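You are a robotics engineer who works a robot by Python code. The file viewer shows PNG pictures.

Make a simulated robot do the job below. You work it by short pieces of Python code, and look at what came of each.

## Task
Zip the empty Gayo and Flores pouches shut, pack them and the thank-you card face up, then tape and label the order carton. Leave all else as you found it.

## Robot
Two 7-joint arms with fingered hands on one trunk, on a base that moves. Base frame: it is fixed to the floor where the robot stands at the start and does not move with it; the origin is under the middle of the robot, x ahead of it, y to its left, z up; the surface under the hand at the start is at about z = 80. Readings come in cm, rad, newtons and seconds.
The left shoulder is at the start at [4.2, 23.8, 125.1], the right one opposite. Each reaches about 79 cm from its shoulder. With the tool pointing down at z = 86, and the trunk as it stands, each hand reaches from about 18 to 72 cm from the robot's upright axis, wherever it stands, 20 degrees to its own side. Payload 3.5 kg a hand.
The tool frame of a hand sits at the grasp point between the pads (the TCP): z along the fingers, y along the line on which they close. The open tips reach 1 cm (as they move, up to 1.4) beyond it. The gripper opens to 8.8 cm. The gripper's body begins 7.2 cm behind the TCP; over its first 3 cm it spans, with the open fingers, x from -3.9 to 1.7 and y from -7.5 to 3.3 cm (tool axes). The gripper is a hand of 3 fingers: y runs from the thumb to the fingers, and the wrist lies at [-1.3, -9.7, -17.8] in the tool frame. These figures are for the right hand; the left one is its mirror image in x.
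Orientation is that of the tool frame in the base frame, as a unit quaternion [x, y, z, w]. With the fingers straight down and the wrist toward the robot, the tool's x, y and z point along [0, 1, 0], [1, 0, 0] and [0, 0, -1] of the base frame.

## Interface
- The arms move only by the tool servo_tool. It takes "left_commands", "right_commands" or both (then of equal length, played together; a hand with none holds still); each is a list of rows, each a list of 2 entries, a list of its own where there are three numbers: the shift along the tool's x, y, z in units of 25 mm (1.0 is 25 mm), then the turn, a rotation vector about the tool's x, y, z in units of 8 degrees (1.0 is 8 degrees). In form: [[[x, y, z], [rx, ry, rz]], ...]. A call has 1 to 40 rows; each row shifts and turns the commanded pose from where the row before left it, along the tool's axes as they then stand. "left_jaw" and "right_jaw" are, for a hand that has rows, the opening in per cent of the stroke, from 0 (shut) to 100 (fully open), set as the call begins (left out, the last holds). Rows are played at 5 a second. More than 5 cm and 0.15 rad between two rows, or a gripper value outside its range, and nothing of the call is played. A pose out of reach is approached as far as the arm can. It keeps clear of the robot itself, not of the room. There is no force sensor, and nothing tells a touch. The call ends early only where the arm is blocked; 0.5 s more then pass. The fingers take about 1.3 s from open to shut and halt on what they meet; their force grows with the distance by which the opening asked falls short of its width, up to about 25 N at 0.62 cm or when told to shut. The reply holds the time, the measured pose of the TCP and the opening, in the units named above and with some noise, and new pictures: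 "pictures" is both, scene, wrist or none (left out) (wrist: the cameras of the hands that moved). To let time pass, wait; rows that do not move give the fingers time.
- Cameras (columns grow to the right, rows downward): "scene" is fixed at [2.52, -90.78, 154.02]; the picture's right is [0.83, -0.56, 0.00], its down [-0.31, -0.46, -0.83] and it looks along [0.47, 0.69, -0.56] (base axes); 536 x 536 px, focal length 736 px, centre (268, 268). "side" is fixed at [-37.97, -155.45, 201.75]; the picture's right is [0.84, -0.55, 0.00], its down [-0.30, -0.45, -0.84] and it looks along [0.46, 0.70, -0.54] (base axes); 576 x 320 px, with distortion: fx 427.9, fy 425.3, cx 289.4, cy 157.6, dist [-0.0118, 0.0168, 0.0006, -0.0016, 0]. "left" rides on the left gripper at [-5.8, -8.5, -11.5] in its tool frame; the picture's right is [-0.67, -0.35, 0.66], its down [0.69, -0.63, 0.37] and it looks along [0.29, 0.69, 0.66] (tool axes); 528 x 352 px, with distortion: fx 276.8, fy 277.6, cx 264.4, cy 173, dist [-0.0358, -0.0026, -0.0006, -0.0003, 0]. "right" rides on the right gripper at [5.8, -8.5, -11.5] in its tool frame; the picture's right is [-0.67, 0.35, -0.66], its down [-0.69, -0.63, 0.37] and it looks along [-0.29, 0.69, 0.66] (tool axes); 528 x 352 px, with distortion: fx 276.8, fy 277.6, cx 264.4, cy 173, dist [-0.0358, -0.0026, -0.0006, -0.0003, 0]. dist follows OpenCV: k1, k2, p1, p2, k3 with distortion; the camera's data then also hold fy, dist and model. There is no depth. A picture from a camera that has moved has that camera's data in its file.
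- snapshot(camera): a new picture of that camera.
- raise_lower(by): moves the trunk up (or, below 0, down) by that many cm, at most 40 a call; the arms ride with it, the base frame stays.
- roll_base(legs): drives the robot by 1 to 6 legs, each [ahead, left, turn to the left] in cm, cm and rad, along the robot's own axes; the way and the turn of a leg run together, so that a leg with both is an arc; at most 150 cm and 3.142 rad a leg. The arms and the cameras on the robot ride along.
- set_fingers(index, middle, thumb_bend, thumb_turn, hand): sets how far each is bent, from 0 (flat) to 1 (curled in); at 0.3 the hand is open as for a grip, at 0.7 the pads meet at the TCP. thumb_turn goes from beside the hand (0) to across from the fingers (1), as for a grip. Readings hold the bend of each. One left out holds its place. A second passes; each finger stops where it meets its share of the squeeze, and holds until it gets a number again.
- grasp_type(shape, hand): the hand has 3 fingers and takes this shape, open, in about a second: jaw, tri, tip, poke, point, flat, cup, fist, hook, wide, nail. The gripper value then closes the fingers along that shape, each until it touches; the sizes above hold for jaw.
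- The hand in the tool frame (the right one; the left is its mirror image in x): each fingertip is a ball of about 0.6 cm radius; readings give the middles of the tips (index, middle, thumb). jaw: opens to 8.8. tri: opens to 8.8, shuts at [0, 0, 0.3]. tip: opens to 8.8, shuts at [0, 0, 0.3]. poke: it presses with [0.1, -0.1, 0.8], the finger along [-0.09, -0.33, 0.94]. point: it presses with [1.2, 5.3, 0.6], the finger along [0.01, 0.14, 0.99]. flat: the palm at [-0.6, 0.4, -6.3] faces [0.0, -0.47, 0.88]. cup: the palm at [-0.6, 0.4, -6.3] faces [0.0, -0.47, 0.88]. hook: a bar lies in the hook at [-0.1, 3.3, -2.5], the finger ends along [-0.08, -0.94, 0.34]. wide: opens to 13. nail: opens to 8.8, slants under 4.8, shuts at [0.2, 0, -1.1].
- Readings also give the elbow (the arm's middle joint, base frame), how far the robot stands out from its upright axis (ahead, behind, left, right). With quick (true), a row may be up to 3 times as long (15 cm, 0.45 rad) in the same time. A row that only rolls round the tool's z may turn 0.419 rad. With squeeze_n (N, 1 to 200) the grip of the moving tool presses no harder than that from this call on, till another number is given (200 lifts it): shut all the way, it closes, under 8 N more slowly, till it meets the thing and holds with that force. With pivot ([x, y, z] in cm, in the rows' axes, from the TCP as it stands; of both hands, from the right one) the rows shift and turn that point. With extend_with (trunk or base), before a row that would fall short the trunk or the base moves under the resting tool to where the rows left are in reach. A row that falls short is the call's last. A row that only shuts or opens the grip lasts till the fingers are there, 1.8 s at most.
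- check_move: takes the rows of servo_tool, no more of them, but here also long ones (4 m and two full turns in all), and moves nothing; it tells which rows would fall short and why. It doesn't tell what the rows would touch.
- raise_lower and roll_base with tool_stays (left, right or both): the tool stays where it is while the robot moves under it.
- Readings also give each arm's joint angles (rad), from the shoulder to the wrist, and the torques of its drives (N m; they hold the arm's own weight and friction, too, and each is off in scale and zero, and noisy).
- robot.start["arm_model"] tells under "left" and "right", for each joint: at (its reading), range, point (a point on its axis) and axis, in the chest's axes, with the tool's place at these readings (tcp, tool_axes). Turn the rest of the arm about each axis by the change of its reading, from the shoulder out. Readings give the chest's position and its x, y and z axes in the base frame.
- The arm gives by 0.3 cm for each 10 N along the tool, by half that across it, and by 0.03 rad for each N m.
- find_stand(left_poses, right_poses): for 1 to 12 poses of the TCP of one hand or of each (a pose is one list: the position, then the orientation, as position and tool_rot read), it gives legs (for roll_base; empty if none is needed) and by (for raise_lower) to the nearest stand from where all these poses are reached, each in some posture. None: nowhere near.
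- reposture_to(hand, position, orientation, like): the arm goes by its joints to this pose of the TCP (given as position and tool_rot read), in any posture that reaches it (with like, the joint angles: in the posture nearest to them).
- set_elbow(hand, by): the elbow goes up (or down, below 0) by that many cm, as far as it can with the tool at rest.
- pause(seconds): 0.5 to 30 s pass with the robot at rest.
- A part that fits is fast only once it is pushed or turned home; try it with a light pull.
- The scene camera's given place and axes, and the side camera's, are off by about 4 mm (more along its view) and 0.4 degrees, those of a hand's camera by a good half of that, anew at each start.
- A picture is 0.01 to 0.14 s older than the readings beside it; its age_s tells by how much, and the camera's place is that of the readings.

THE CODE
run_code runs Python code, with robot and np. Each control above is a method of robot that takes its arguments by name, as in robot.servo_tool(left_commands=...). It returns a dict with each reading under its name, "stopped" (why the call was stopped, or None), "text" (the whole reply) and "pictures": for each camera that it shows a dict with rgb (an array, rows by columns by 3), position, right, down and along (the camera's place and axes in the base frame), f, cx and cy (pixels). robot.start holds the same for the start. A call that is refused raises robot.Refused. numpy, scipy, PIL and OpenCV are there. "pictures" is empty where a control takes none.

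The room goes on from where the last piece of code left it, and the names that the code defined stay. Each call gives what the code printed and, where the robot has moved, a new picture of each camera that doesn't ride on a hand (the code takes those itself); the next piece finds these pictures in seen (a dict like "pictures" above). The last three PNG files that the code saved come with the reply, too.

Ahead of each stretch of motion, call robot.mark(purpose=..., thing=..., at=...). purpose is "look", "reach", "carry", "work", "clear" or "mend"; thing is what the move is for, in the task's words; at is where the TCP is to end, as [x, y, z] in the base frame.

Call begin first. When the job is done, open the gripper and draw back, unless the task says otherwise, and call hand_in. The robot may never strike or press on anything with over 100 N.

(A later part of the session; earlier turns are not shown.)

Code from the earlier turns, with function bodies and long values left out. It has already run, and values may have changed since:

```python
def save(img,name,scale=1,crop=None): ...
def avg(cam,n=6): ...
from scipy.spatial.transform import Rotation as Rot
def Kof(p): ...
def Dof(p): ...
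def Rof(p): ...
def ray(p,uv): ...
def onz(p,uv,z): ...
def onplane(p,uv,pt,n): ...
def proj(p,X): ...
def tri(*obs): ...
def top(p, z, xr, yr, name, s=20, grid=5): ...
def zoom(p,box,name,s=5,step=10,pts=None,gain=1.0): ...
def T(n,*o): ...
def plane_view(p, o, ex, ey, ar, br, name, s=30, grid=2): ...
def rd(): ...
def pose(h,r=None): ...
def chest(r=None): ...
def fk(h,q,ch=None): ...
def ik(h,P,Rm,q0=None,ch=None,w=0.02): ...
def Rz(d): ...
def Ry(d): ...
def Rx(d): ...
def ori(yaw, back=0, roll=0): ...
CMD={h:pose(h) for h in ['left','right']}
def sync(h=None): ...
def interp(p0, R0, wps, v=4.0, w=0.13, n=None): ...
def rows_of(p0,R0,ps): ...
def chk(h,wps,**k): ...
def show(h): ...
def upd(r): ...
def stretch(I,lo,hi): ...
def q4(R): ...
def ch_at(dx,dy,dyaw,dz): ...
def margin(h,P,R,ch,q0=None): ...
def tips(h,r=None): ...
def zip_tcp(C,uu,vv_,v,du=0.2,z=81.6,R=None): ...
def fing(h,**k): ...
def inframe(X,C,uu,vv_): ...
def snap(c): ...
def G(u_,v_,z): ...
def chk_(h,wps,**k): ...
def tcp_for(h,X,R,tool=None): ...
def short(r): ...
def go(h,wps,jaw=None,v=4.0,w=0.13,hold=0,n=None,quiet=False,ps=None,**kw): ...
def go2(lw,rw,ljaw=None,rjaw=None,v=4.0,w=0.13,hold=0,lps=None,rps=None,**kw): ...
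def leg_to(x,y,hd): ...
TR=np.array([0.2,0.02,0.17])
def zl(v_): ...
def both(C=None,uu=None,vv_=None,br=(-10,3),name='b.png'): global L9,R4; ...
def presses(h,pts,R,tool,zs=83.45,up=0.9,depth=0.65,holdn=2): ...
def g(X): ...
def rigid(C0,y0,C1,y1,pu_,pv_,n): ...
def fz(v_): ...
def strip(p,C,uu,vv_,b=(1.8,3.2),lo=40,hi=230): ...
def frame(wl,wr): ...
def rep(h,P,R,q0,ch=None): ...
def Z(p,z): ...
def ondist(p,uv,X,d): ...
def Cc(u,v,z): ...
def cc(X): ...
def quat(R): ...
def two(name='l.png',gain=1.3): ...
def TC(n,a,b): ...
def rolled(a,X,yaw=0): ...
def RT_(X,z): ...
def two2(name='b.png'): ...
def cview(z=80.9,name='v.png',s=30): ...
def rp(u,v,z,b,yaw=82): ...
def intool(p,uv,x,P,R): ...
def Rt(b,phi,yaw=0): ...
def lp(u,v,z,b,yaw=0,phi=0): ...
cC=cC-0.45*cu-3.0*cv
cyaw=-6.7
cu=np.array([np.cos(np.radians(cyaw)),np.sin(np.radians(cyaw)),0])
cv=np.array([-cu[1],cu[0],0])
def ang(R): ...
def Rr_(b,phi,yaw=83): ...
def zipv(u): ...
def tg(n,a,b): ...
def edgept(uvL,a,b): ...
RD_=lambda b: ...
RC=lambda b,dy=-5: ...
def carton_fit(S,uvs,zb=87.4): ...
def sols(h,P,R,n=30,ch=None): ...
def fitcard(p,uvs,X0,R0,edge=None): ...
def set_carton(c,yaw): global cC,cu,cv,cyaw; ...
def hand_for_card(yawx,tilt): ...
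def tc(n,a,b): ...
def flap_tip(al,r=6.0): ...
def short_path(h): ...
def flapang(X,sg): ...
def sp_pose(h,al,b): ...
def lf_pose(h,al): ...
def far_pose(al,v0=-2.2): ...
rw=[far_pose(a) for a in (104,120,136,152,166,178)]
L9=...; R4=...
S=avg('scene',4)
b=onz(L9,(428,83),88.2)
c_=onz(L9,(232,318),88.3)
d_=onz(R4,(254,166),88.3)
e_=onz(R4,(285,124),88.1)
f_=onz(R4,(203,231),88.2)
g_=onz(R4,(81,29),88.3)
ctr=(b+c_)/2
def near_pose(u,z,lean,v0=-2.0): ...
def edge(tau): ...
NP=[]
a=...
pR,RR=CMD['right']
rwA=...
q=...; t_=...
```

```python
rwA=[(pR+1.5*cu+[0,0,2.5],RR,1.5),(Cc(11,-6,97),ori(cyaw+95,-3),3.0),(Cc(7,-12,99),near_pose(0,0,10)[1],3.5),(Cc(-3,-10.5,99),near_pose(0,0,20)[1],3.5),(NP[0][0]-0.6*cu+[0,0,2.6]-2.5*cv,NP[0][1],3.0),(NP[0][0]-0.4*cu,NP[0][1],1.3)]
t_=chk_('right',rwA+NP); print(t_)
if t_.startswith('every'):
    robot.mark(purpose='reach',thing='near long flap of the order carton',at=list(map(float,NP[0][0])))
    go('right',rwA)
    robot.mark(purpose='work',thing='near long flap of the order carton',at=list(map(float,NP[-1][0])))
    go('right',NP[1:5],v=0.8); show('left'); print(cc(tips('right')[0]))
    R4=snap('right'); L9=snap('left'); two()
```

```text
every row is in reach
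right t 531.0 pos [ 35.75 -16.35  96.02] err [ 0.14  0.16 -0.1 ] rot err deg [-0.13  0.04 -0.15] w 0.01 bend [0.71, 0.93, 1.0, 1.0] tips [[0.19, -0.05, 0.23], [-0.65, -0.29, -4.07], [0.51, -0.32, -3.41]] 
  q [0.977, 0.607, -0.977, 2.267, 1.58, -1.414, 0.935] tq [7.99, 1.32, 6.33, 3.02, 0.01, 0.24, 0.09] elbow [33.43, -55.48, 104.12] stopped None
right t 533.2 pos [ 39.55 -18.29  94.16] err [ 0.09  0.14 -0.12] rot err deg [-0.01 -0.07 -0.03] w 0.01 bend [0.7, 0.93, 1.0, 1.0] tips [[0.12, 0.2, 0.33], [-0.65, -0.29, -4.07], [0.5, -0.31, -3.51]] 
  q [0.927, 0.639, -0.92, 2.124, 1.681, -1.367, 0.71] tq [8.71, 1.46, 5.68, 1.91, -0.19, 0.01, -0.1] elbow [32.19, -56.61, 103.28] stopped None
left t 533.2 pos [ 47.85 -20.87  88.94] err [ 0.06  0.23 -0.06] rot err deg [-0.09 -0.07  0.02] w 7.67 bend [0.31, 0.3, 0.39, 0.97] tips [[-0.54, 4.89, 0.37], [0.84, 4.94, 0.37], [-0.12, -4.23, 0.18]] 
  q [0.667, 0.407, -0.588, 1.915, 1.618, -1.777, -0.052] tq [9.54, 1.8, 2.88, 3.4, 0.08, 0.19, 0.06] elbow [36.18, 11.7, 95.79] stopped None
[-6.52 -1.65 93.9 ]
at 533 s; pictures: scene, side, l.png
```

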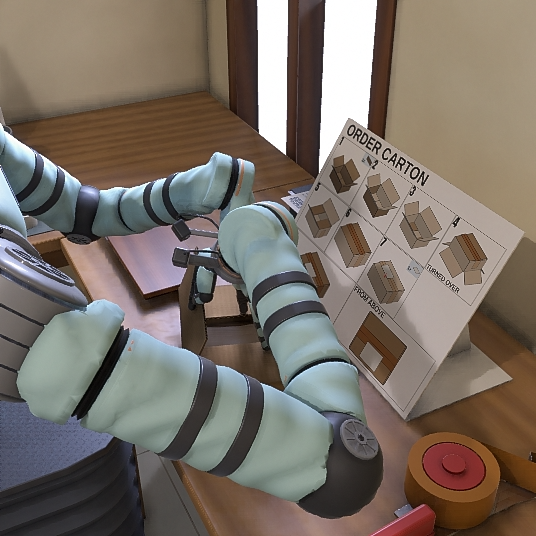

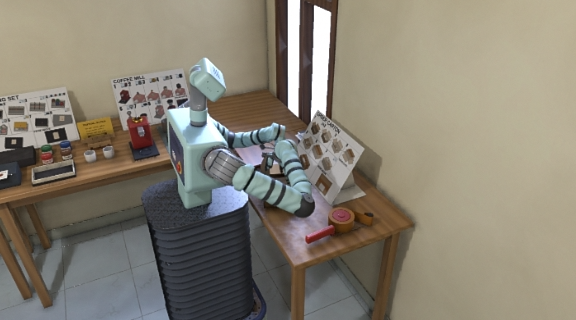

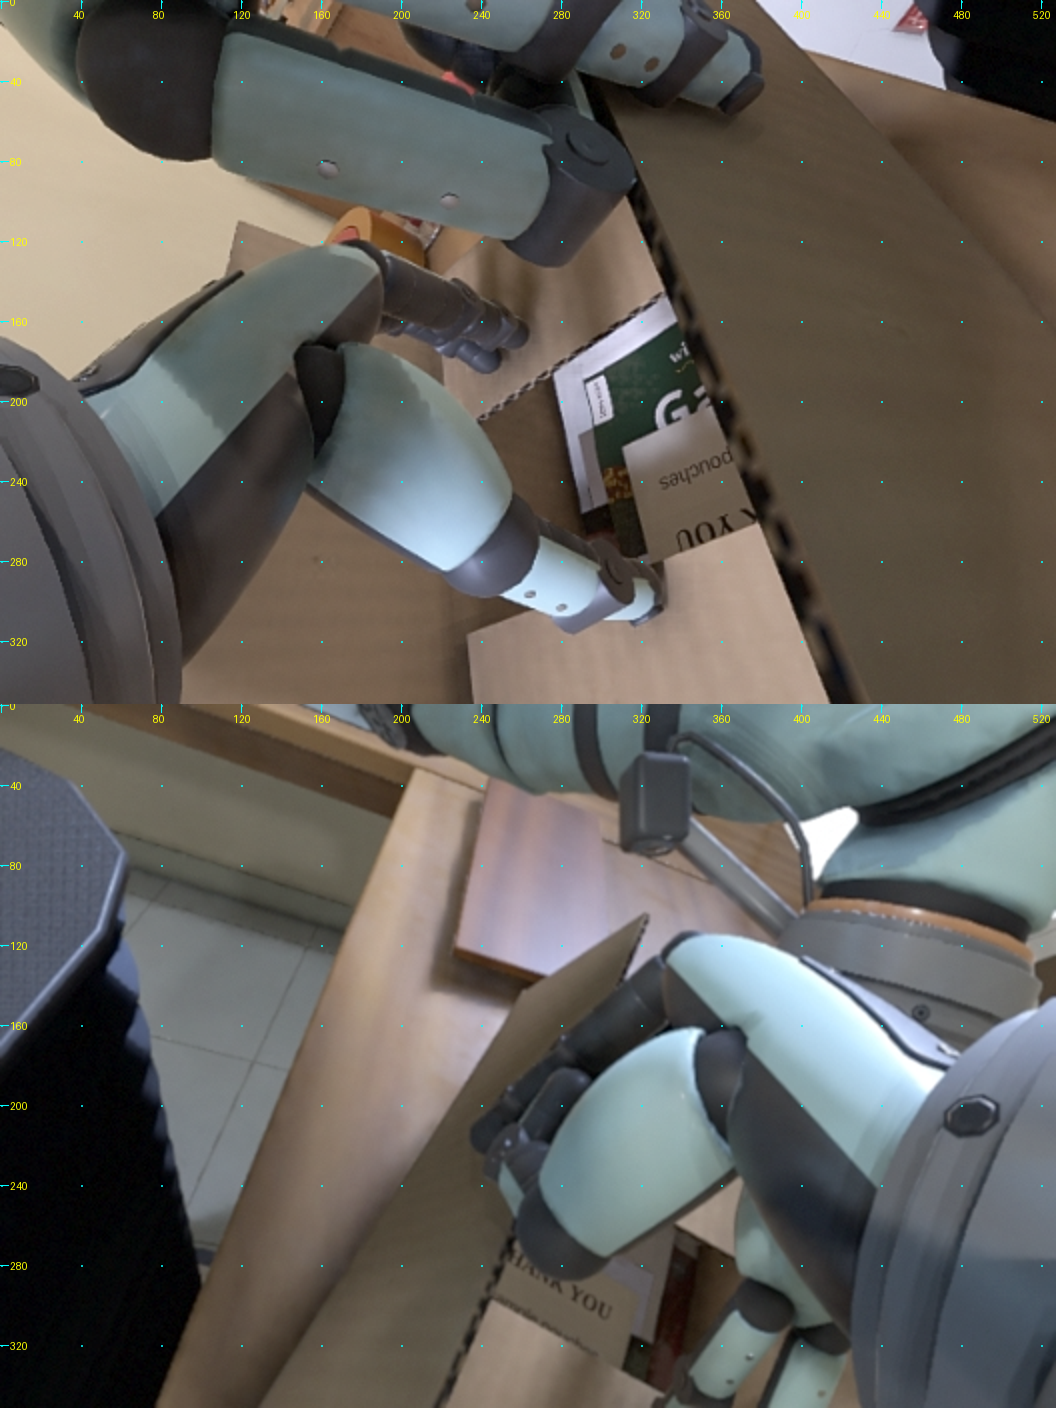

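```python
r=rd()
show('left'); show('right')
S=snap('scene'); save(S['rgb'],'s.png') if False else None
from PIL import Image
Image.fromarray(S['rgb']).resize((1072,1072)).save('s.png')
L9=snap('left');R4=snap('right')
Image.fromarray(np.vstack([L9['rgb'],R4['rgb']])).resize((1056,1408)).save('w.png')
print(cC,cu,cv,np.degrees(cyaw) if abs(cyaw)<4 else cyaw)
for i,w in enumerate(NP): print(i,np.round(w[0],2), np.round(cc(w[0]),2))
import inspect
```

```text
left t 533.2 pos [ 47.85 -20.87  88.94] err [ 0.06  0.23 -0.06] rot err deg [-0.09 -0.07  0.02] w 7.67 bend [0.31, 0.3, 0.39, 0.97] tips [[-0.54, 4.89, 0.37], [0.84, 4.94, 0.37], [-0.12, -4.23, 0.18]] 
  q [0.667, 0.407, -0.588, 1.915, 1.618, -1.777, -0.052] tq [9.54, 1.8, 2.88, 3.4, 0.08, 0.19, 0.06] elbow [36.18, 11.7, 95.79] stopped None
right t 533.2 pos [ 39.55 -18.29  94.16] err [ 0.09  0.14 -0.12] rot err deg [-0.01 -0.07 -0.03] w 0.01 bend [0.7, 0.93, 1.0, 1.0] tips [[0.12, 0.2, 0.33], [-0.65, -0.29, -4.07], [0.5, -0.31, -3.51]] 
  q [0.927, 0.639, -0.92, 2.124, 1.681, -1.367, 0.71] tq [8.71, 1.46, 5.68, 1.91, -0.19, 0.01, -0.1] elbow [32.19, -56.61, 103.28] stopped None
[ 46.   -19.45   0.  ] [ 0.89 -0.45  0.  ] [0.45 0.89 0.  ] -26.6
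0 [ 35.97 -16.69  96.12] [-10.21  -2.02  96.12]
1 [ 36.86 -17.13  95.92] [-9.21 -2.02 95.92]
2 [ 37.74 -17.57  95.53] [-8.23 -2.02 95.53]
3 [ 38.61 -18.01  94.96] [-7.26 -2.02 94.96]
4 [ 39.46 -18.43  94.28] [-6.31 -2.02 94.28]
5 [ 40.23 -18.82  93.73] [-5.45 -2.02 93.73]
6 [ 41.   -19.21  92.97] [-4.58 -2.02 92.97]
7 [ 41.67 -19.54  92.03] [-3.83 -2.02 92.03]
8 [ 42.15 -19.78  91.  ] [-3.3  -2.02 91.  ]
9 [ 42.42 -19.92  89.98] [-2.99 -2.02 89.98]
10 [ 42.56 -19.99  89.28] [-2.83 -2.02 89.28]
at 536 s; pictures: s.png, w.png
```

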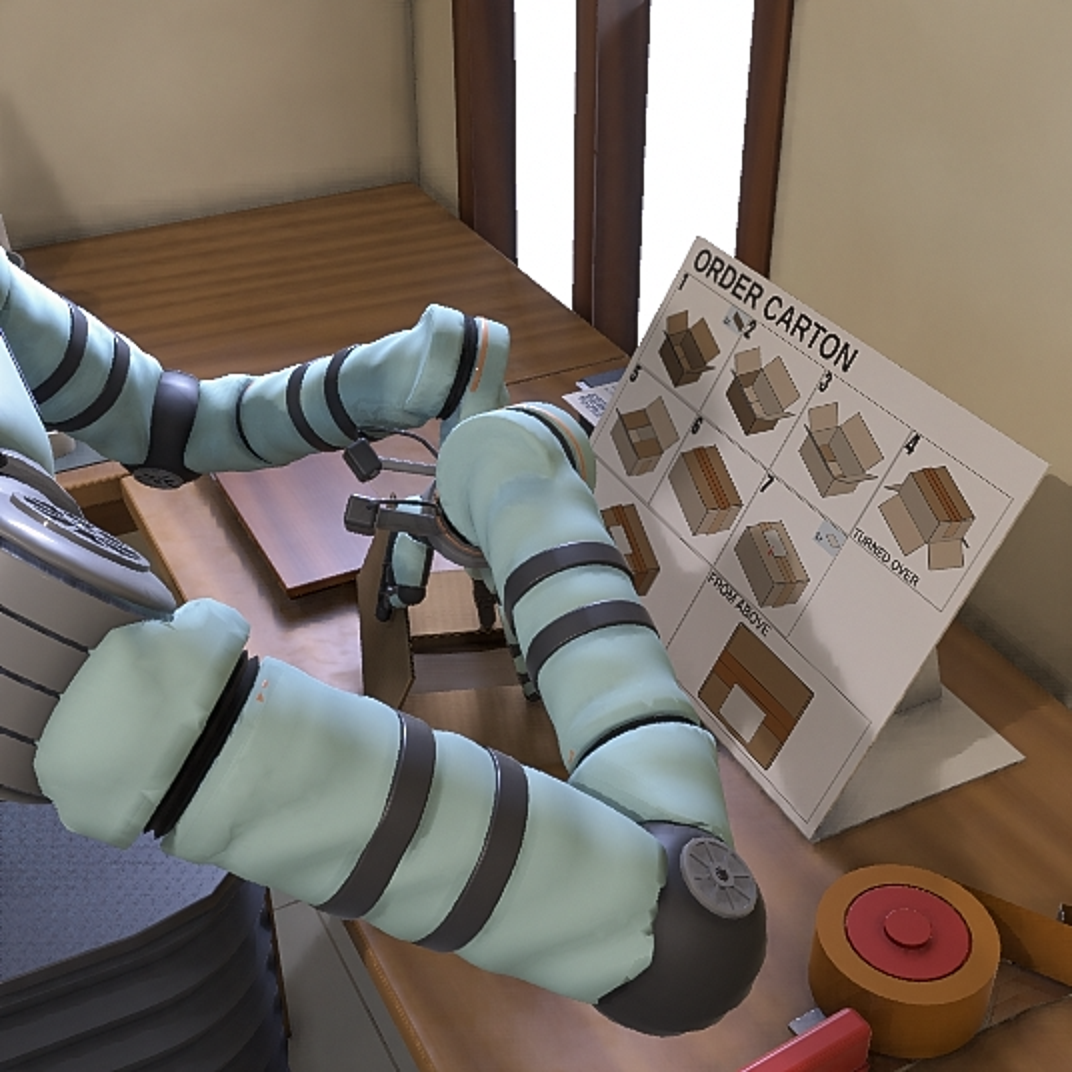

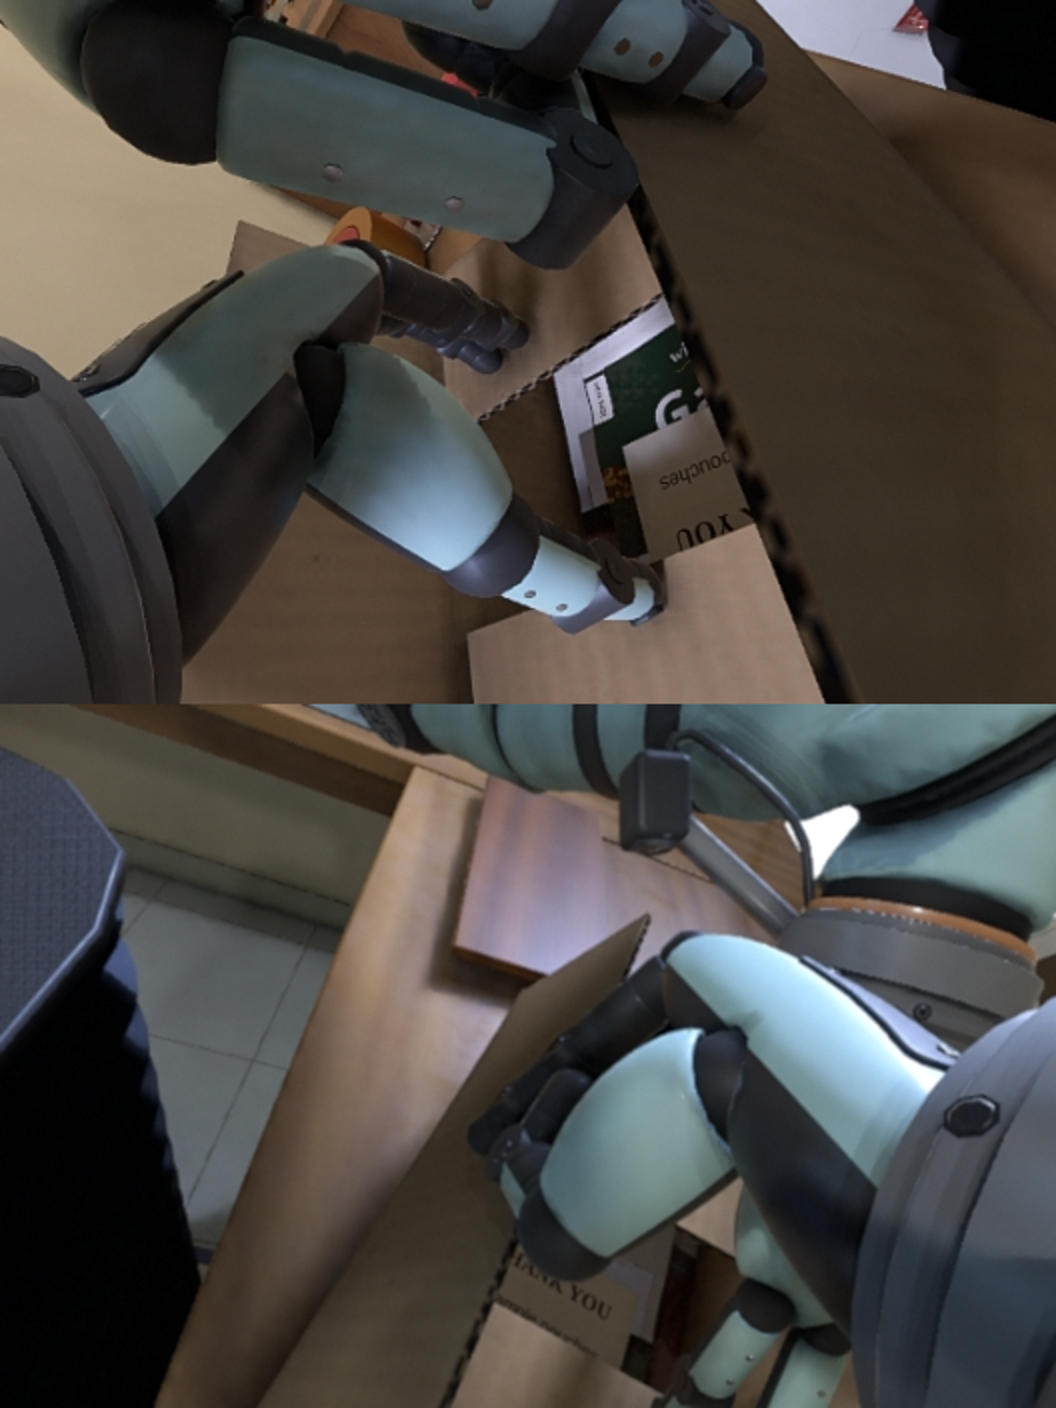

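```python
A=avg('scene',8)
zoom(A,(285,140,505,400),'z.png',s=5)
```

```text
at 539 s; pictures: z.png
```

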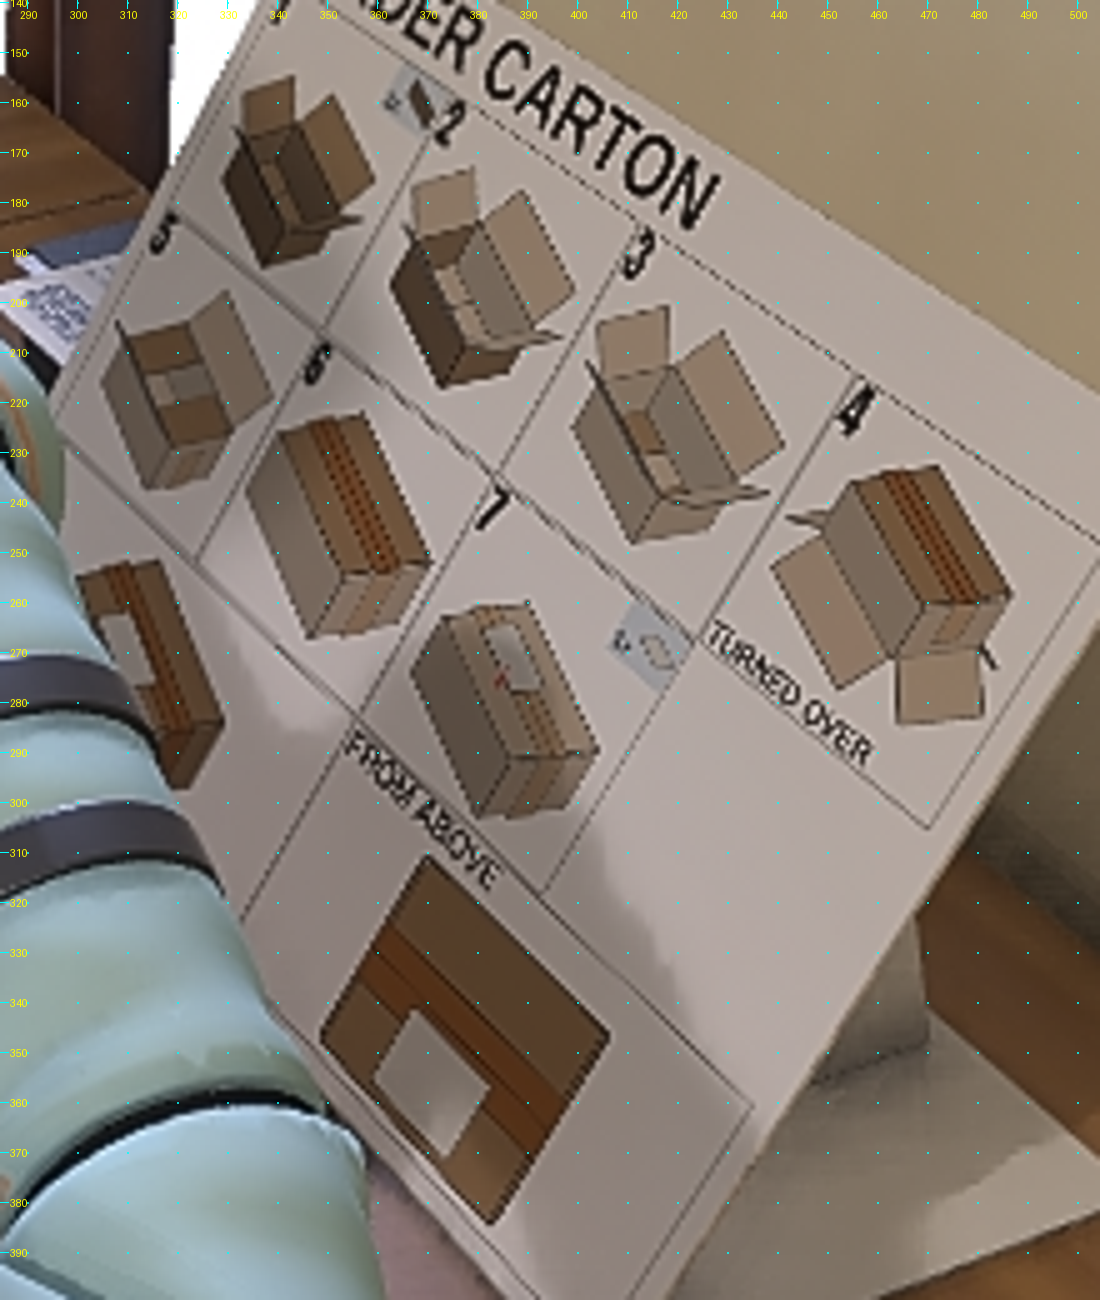

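```python
A=avg('scene',10)
b0=np.array([65,0.5,79.6]); b1=np.array([59.5,-41.3,79.6])
ex=(b1-b0)/np.linalg.norm(b1-b0); nb=np.array([-ex[1],ex[0],0]); 
if nb[0]<0: nb=-nb
ey=np.array([0,0,np.cos(np.radians(30))])+nb*np.sin(np.radians(30))
I=plane_view(A,b0,ex,ey,(5,45),(-1,32),'z.png',s=36,grid=0)
```

```text
at 542 s; pictures: z.png
```

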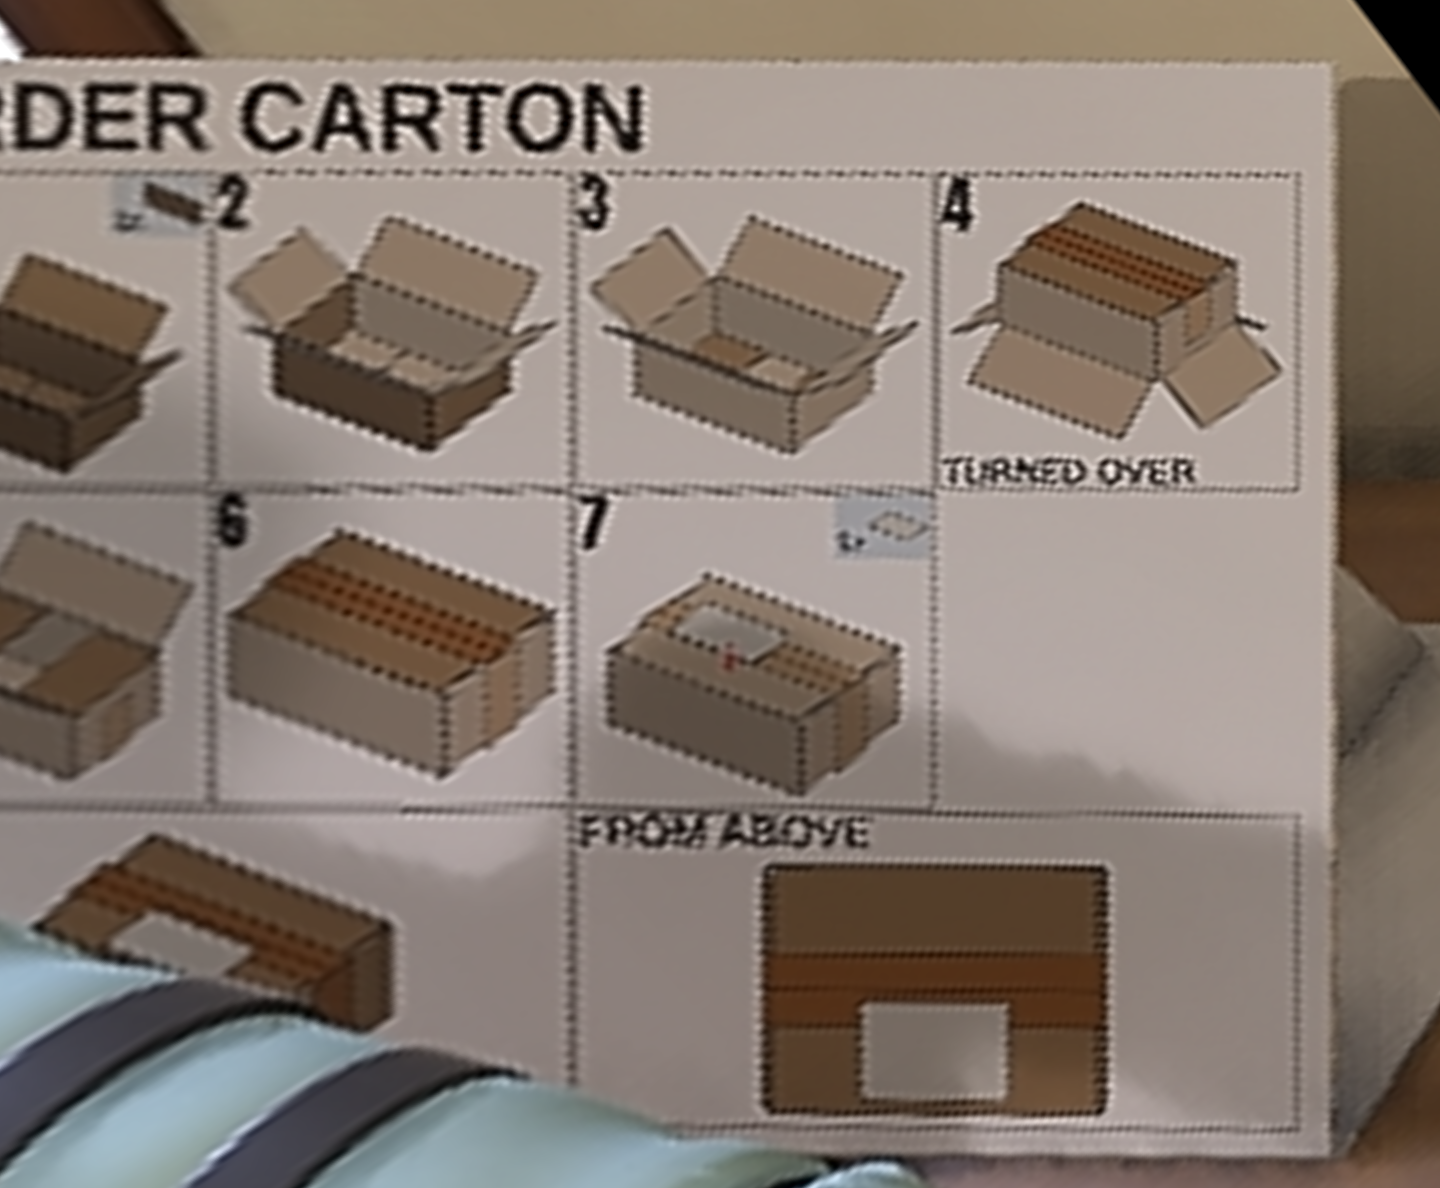

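```python
print(chk_('right',NP[5:9]))
robot.mark(purpose='work',thing='order carton near long flap',at=[round(float(x),1) for x in NP[8][0]])
r=go('right',NP[5:9],v=1.2)
show('left')
print('tip',np.round([cc(t) for t in tips('right')],2))
L9=snap('left');R4=snap('right')
Image.fromarray(np.vstack([L9['rgb'],R4['rgb']])).resize((1056,1408)).save('w.png')
```

```text
every row is in reach
right t 545.4 pos [ 42.24 -19.68  91.13] err [0.09 0.1  0.13] rot err deg [-0.21  0.1   0.08] w 0.01 bend [0.71, 0.93, 1.0, 1.0] tips [[0.16, -0.05, 0.15], [-0.77, -0.35, -3.94], [0.53, -0.33, -3.37]] 
  q [0.915, 0.602, -1.033, 2.227, 1.218, -1.524, 0.775] tq [8.17, 1.78, 5.21, 1.78, -0.72, -0.39, -0.06] elbow [32.14, -55.46, 101.99] stopped None
left t 545.4 pos [ 47.83 -20.87  88.96] err [ 0.04  0.23 -0.04] rot err deg [ 0.03 -0.08 -0.09] w 7.69 bend [0.31, 0.3, 0.38, 0.97] tips [[-0.54, 4.89, 0.37], [0.84, 4.94, 0.37], [-0.13, -4.41, 0.06]] 
  q [0.667, 0.407, -0.588, 1.913, 1.618, -1.777, -0.054] tq [9.0, 1.9, 2.92, 3.49, 0.04, 0.39, 0.0] elbow [36.18, 11.7, 95.79] stopped None
tip [[-3.41 -1.94 90.97]
 [-2.84 -2.22 95.12]
 [-4.08 -2.21 94.44]]
at 546 s; pictures: scene, side, w.png
```

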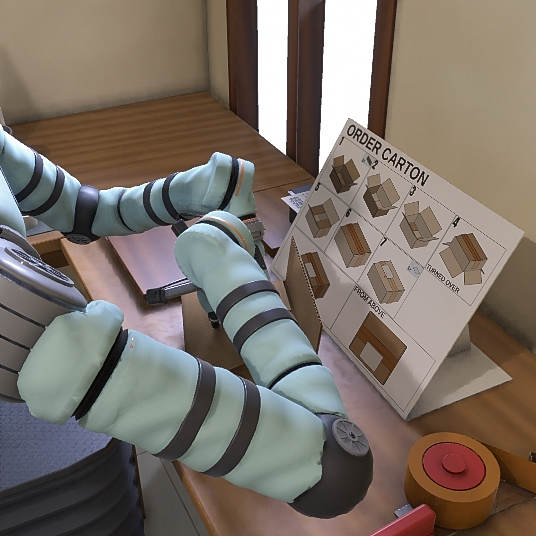

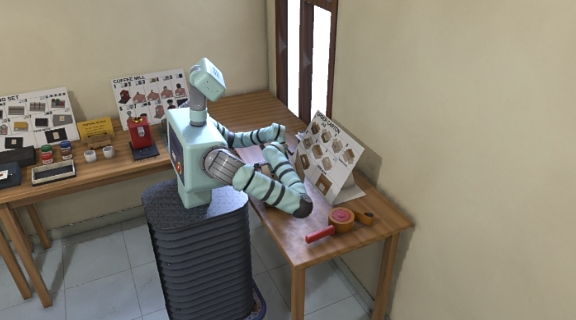

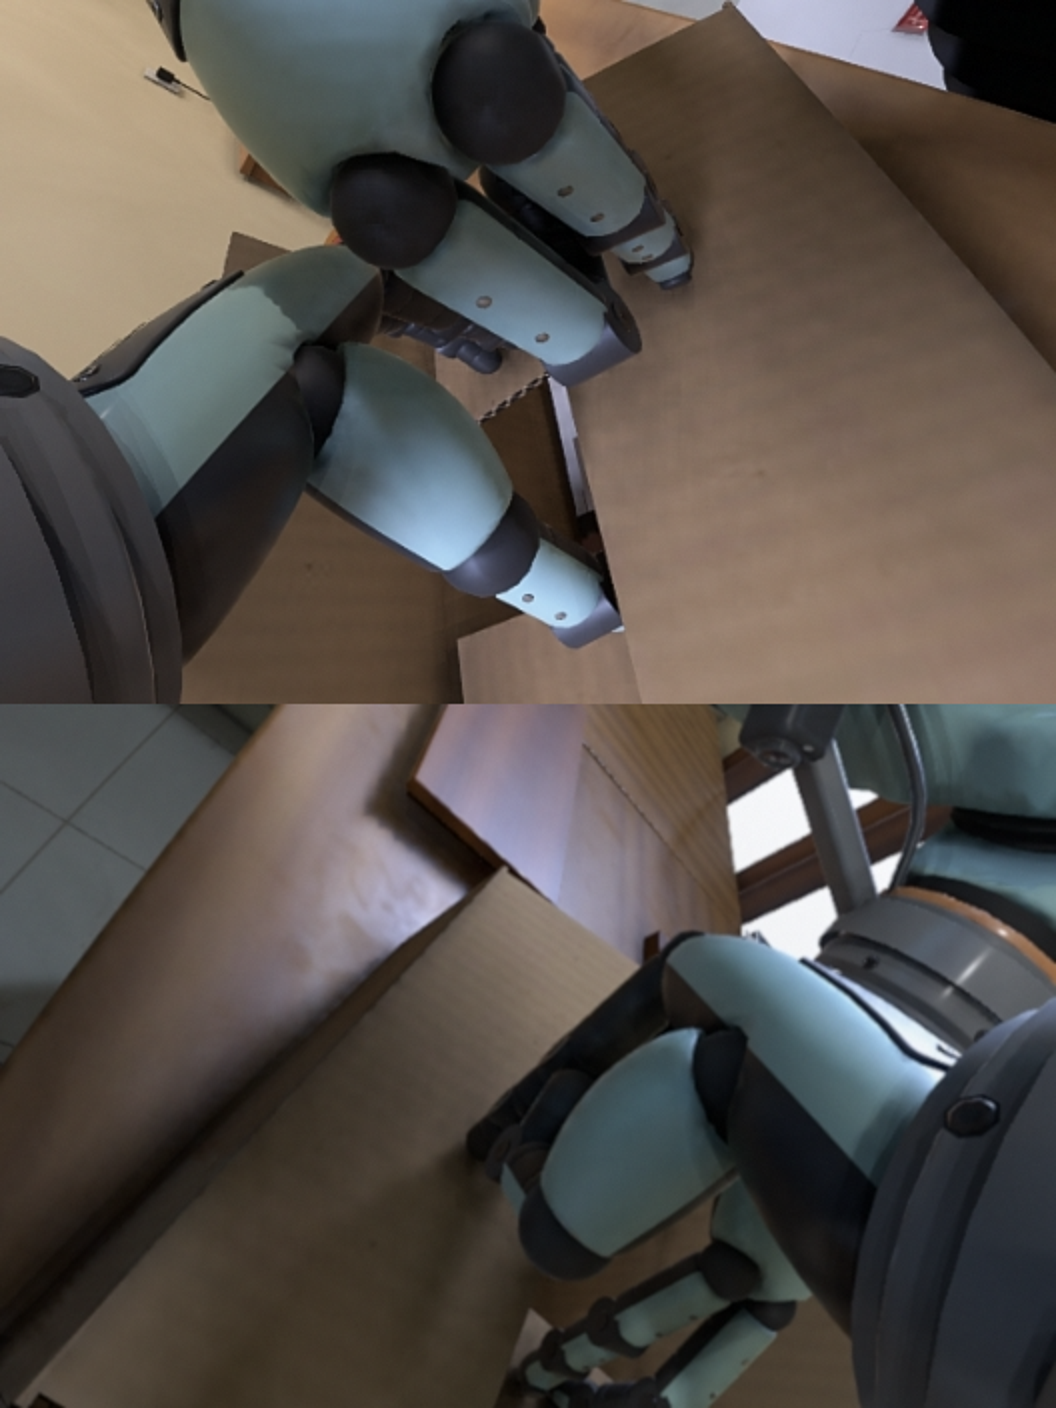

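```python
Pl,Rl=CMD['left']
print(np.round(cc(Pl),2),np.round(Rl,2), 'yaw',np.degrees(np.arctan2(Rl[1,1],Rl[0,1])))
c0=cc(Pl)
RF=ori(cyaw,0)
lw=[(Cc(c0[0]+0.9,c0[1]+0.2,c0[2]+1.0),Rl,1.5),(Cc(c0[0]+1.4,c0[1]+1.5,94.5),Rl,2.5),(Cc(4.0,4.0,99.0),Rz(25)@Rl,3),(Cc(5.8,6.8,99.0),RF,3)]
print(chk_('left',lw))
lp=interp(*CMD['left'],lw); print(len(lp))
for i,(p,R) in enumerate(lp):
    print(i,np.round(cc(p+R@np.array([0.84,4.94,0.37])),1),np.round(cc(p+R@np.array([-0.12,-5,0.1])),1),np.round(cc(p+R@np.array([-5.8,-8.5,-11.5])),1))
```

```text
[ 2.34 -0.67 89.  ] [[ 0.98 -0.19  0.07]
 [-0.19 -0.98 -0.02]
 [ 0.07  0.01 -1.  ]] yaw -100.71211823080625
every row is in reach
14
0 [ 5.4 -5.  89.7] [ 1.8  4.3 89.9] [ -5.4   6.  101. ]
1 [ 5.7 -4.3 92. ] [ 2.   5.  92.1] [ -5.2   6.6 103.3]
2 [ 5.9 -3.7 94.2] [ 2.3  5.6 94.4] [ -4.9   7.3 105.5]
3 [ 6.5 -2.6 95.3] [ 1.8  6.2 95.5] [ -5.5   7.1 106.6]
4 [ 7.  -1.5 96.5] [ 1.4  6.8 96.6] [ -6.    6.8 107.8]
5 [ 7.5 -0.4 97.6] [ 1.   7.3 97.7] [ -6.4   6.5 108.9]
6 [ 7.9  0.8 98.7] [ 0.6  7.7 98.9] [ -6.6   6.2 110. ]
7 [ 8.5  1.7 98.7] [ 0.5  7.7 98.8] [ -6.5   5.4 110.1]
8 [ 9.1  2.7 98.7] [ 0.4  7.6 98.8] [ -6.2   4.5 110.1]
9 [ 9.5  3.6 98.7] [ 0.3  7.4 98.8] [ -5.8   3.7 110.2]
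10 [ 9.9  4.6 98.7] [ 0.3  7.3 98.8] [ -5.2   3.  110.2]
11 [10.3  5.6 98.7] [ 0.4  7.1 98.9] [ -4.5   2.2 110.3]
12 [10.6  6.6 98.7] [ 0.6  6.9 98.9] [ -3.7   1.6 110.4]
13 [10.7  7.6 98.6] [ 0.8  6.7 98.9] [ -2.7   1.  110.5]
at 548 s; pictures: scene, side
```

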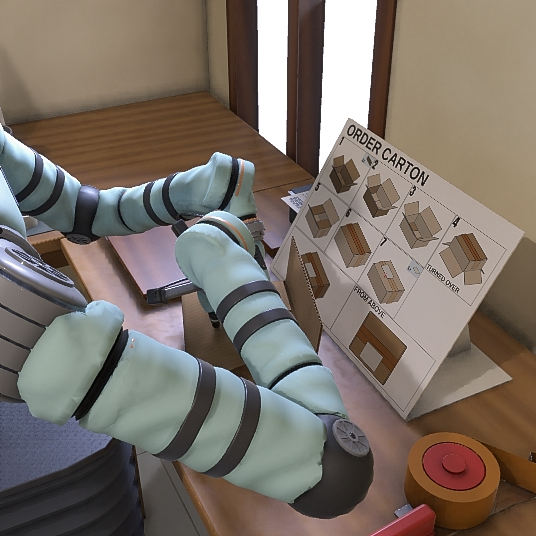

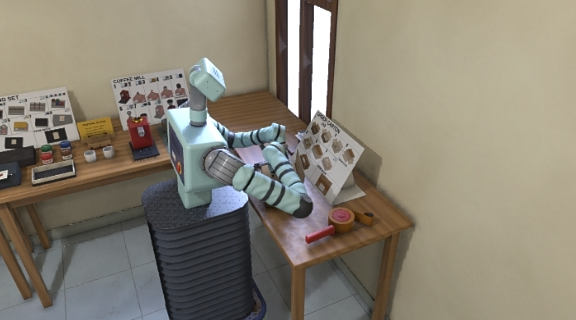

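```python
rp=[CMD['right']]*2+interp(*CMD['right'],[NP[9],NP[10]],v=0.4)
print(len(rp))
robot.mark(purpose='reach',thing='order carton far long flap',at=[round(float(x),1) for x in lw[-1][0]])
r=go2(None,None,lps=lp,rps=rp)
print('tip',np.round([cc(t) for t in tips('right')],2))
L9=snap('left');R4=snap('right')
Image.fromarray(np.vstack([L9['rgb'],R4['rgb']])).resize((1056,1408)).save('w.png')
```

```text
7
left t 551.0 pos [ 54.36 -15.74  98.99] err [ 0.13  0.23 -0.01] rot err deg [ 0.18 -0.29  0.04] w 8.56 bend [0.31, 0.3, 0.31, 0.97] tips [[-0.54, 4.89, 0.37], [0.84, 4.94, 0.37], [-0.03, -5.03, 0.11]] 
  q [0.901, 0.595, -0.637, 2.15, 1.377, -2.145, 1.573] tq [9.89, 3.76, 4.48, 2.52, -0.36, 0.09, 0.01] elbow [41.76, 14.07, 103.0] stopped None
right t 551.0 pos [ 42.62 -19.86  89.43] err [0.06 0.13 0.15] rot err deg [ 0.11 -0.05  0.02] w 0.01 bend [0.71, 0.93, 1.0, 1.0] tips [[0.18, 0.14, 0.26], [-0.77, -0.35, -3.94], [0.55, -0.22, -3.45]] 
  q [0.874, 0.586, -1.077, 2.229, 1.075, -1.525, 0.757] tq [6.48, 1.94, 4.25, 1.27, -0.36, -0.51, -0.06] elbow [31.34, -55.16, 101.02] stopped None
tip [[-2.97 -1.74 89.14]
 [-2.76 -2.24 93.44]
 [-3.98 -2.11 92.73]]
at 551 s; pictures: scene, side, w.png
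```

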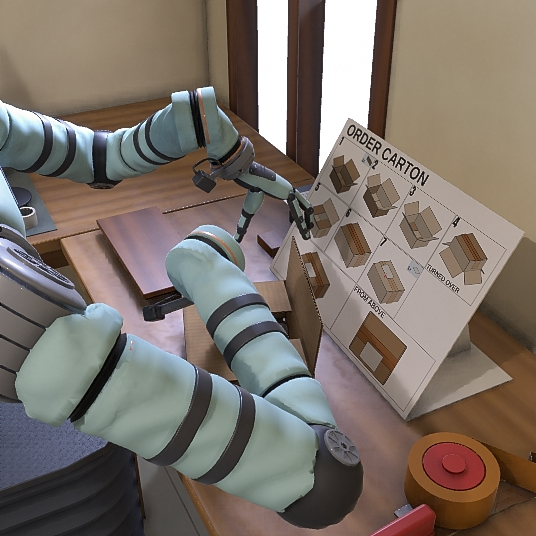

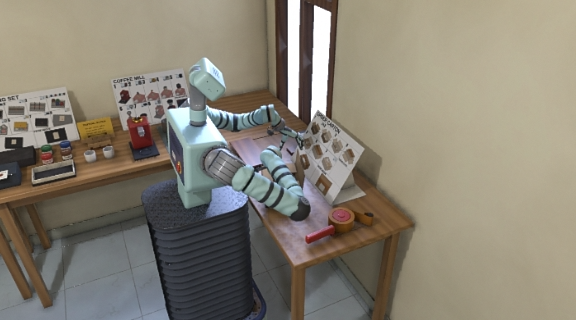

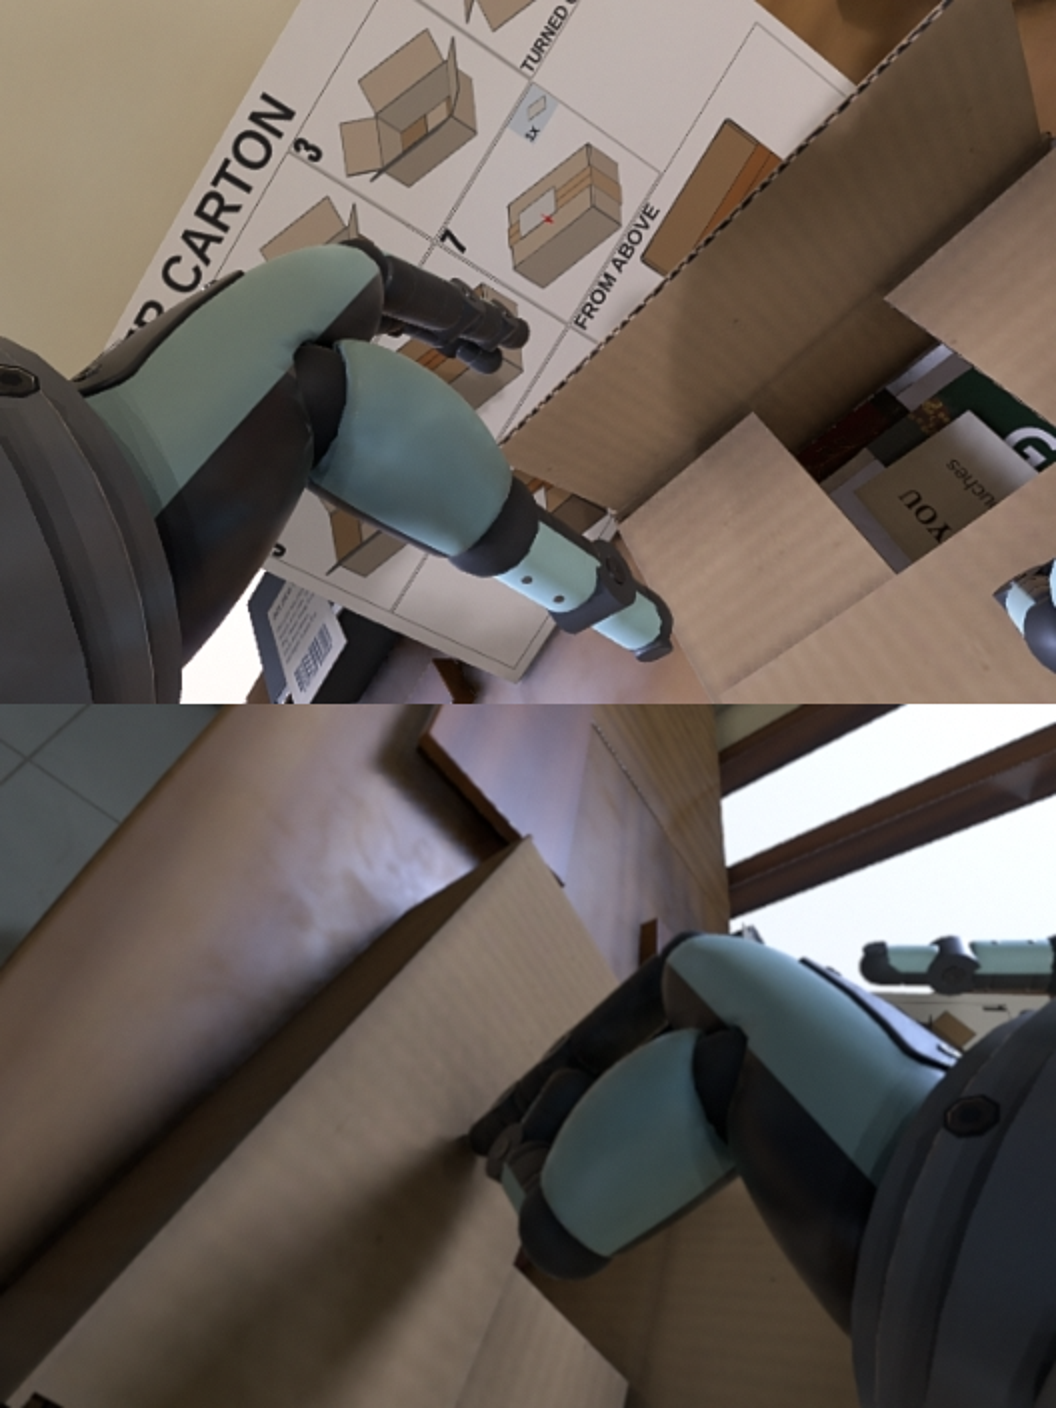

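```python
def cpts(zt=88.3,far=(8.9,96.3)):
    P=[]
    for v in np.linspace(-11.3,11.3,12):
        P+= [Cc(-8.1,v,zt),Cc(0,v,zt),Cc(8.1,v,zt)]
        if far: P.append(Cc(far[0],v,far[1]))
    for u in np.linspace(-8.1,8.1,9): P+=[Cc(u,11.3,zt),Cc(u,-11.3,zt)]
    return np.array(P)
zoom(L9,(180,0,528,352),'a.png',s=4,step=20,pts=cpts())
zoom(R4,(0,0,400,352),'b.png',s=4,step=20,pts=cpts())
S=avg('scene',4)
zoom(S,(160,220,350,420),'c.png',s=6,step=20,pts=cpts(87.7,(8.9,95.7)))
```

```text
at 551 s; pictures: a.png, b.png, c.png
```

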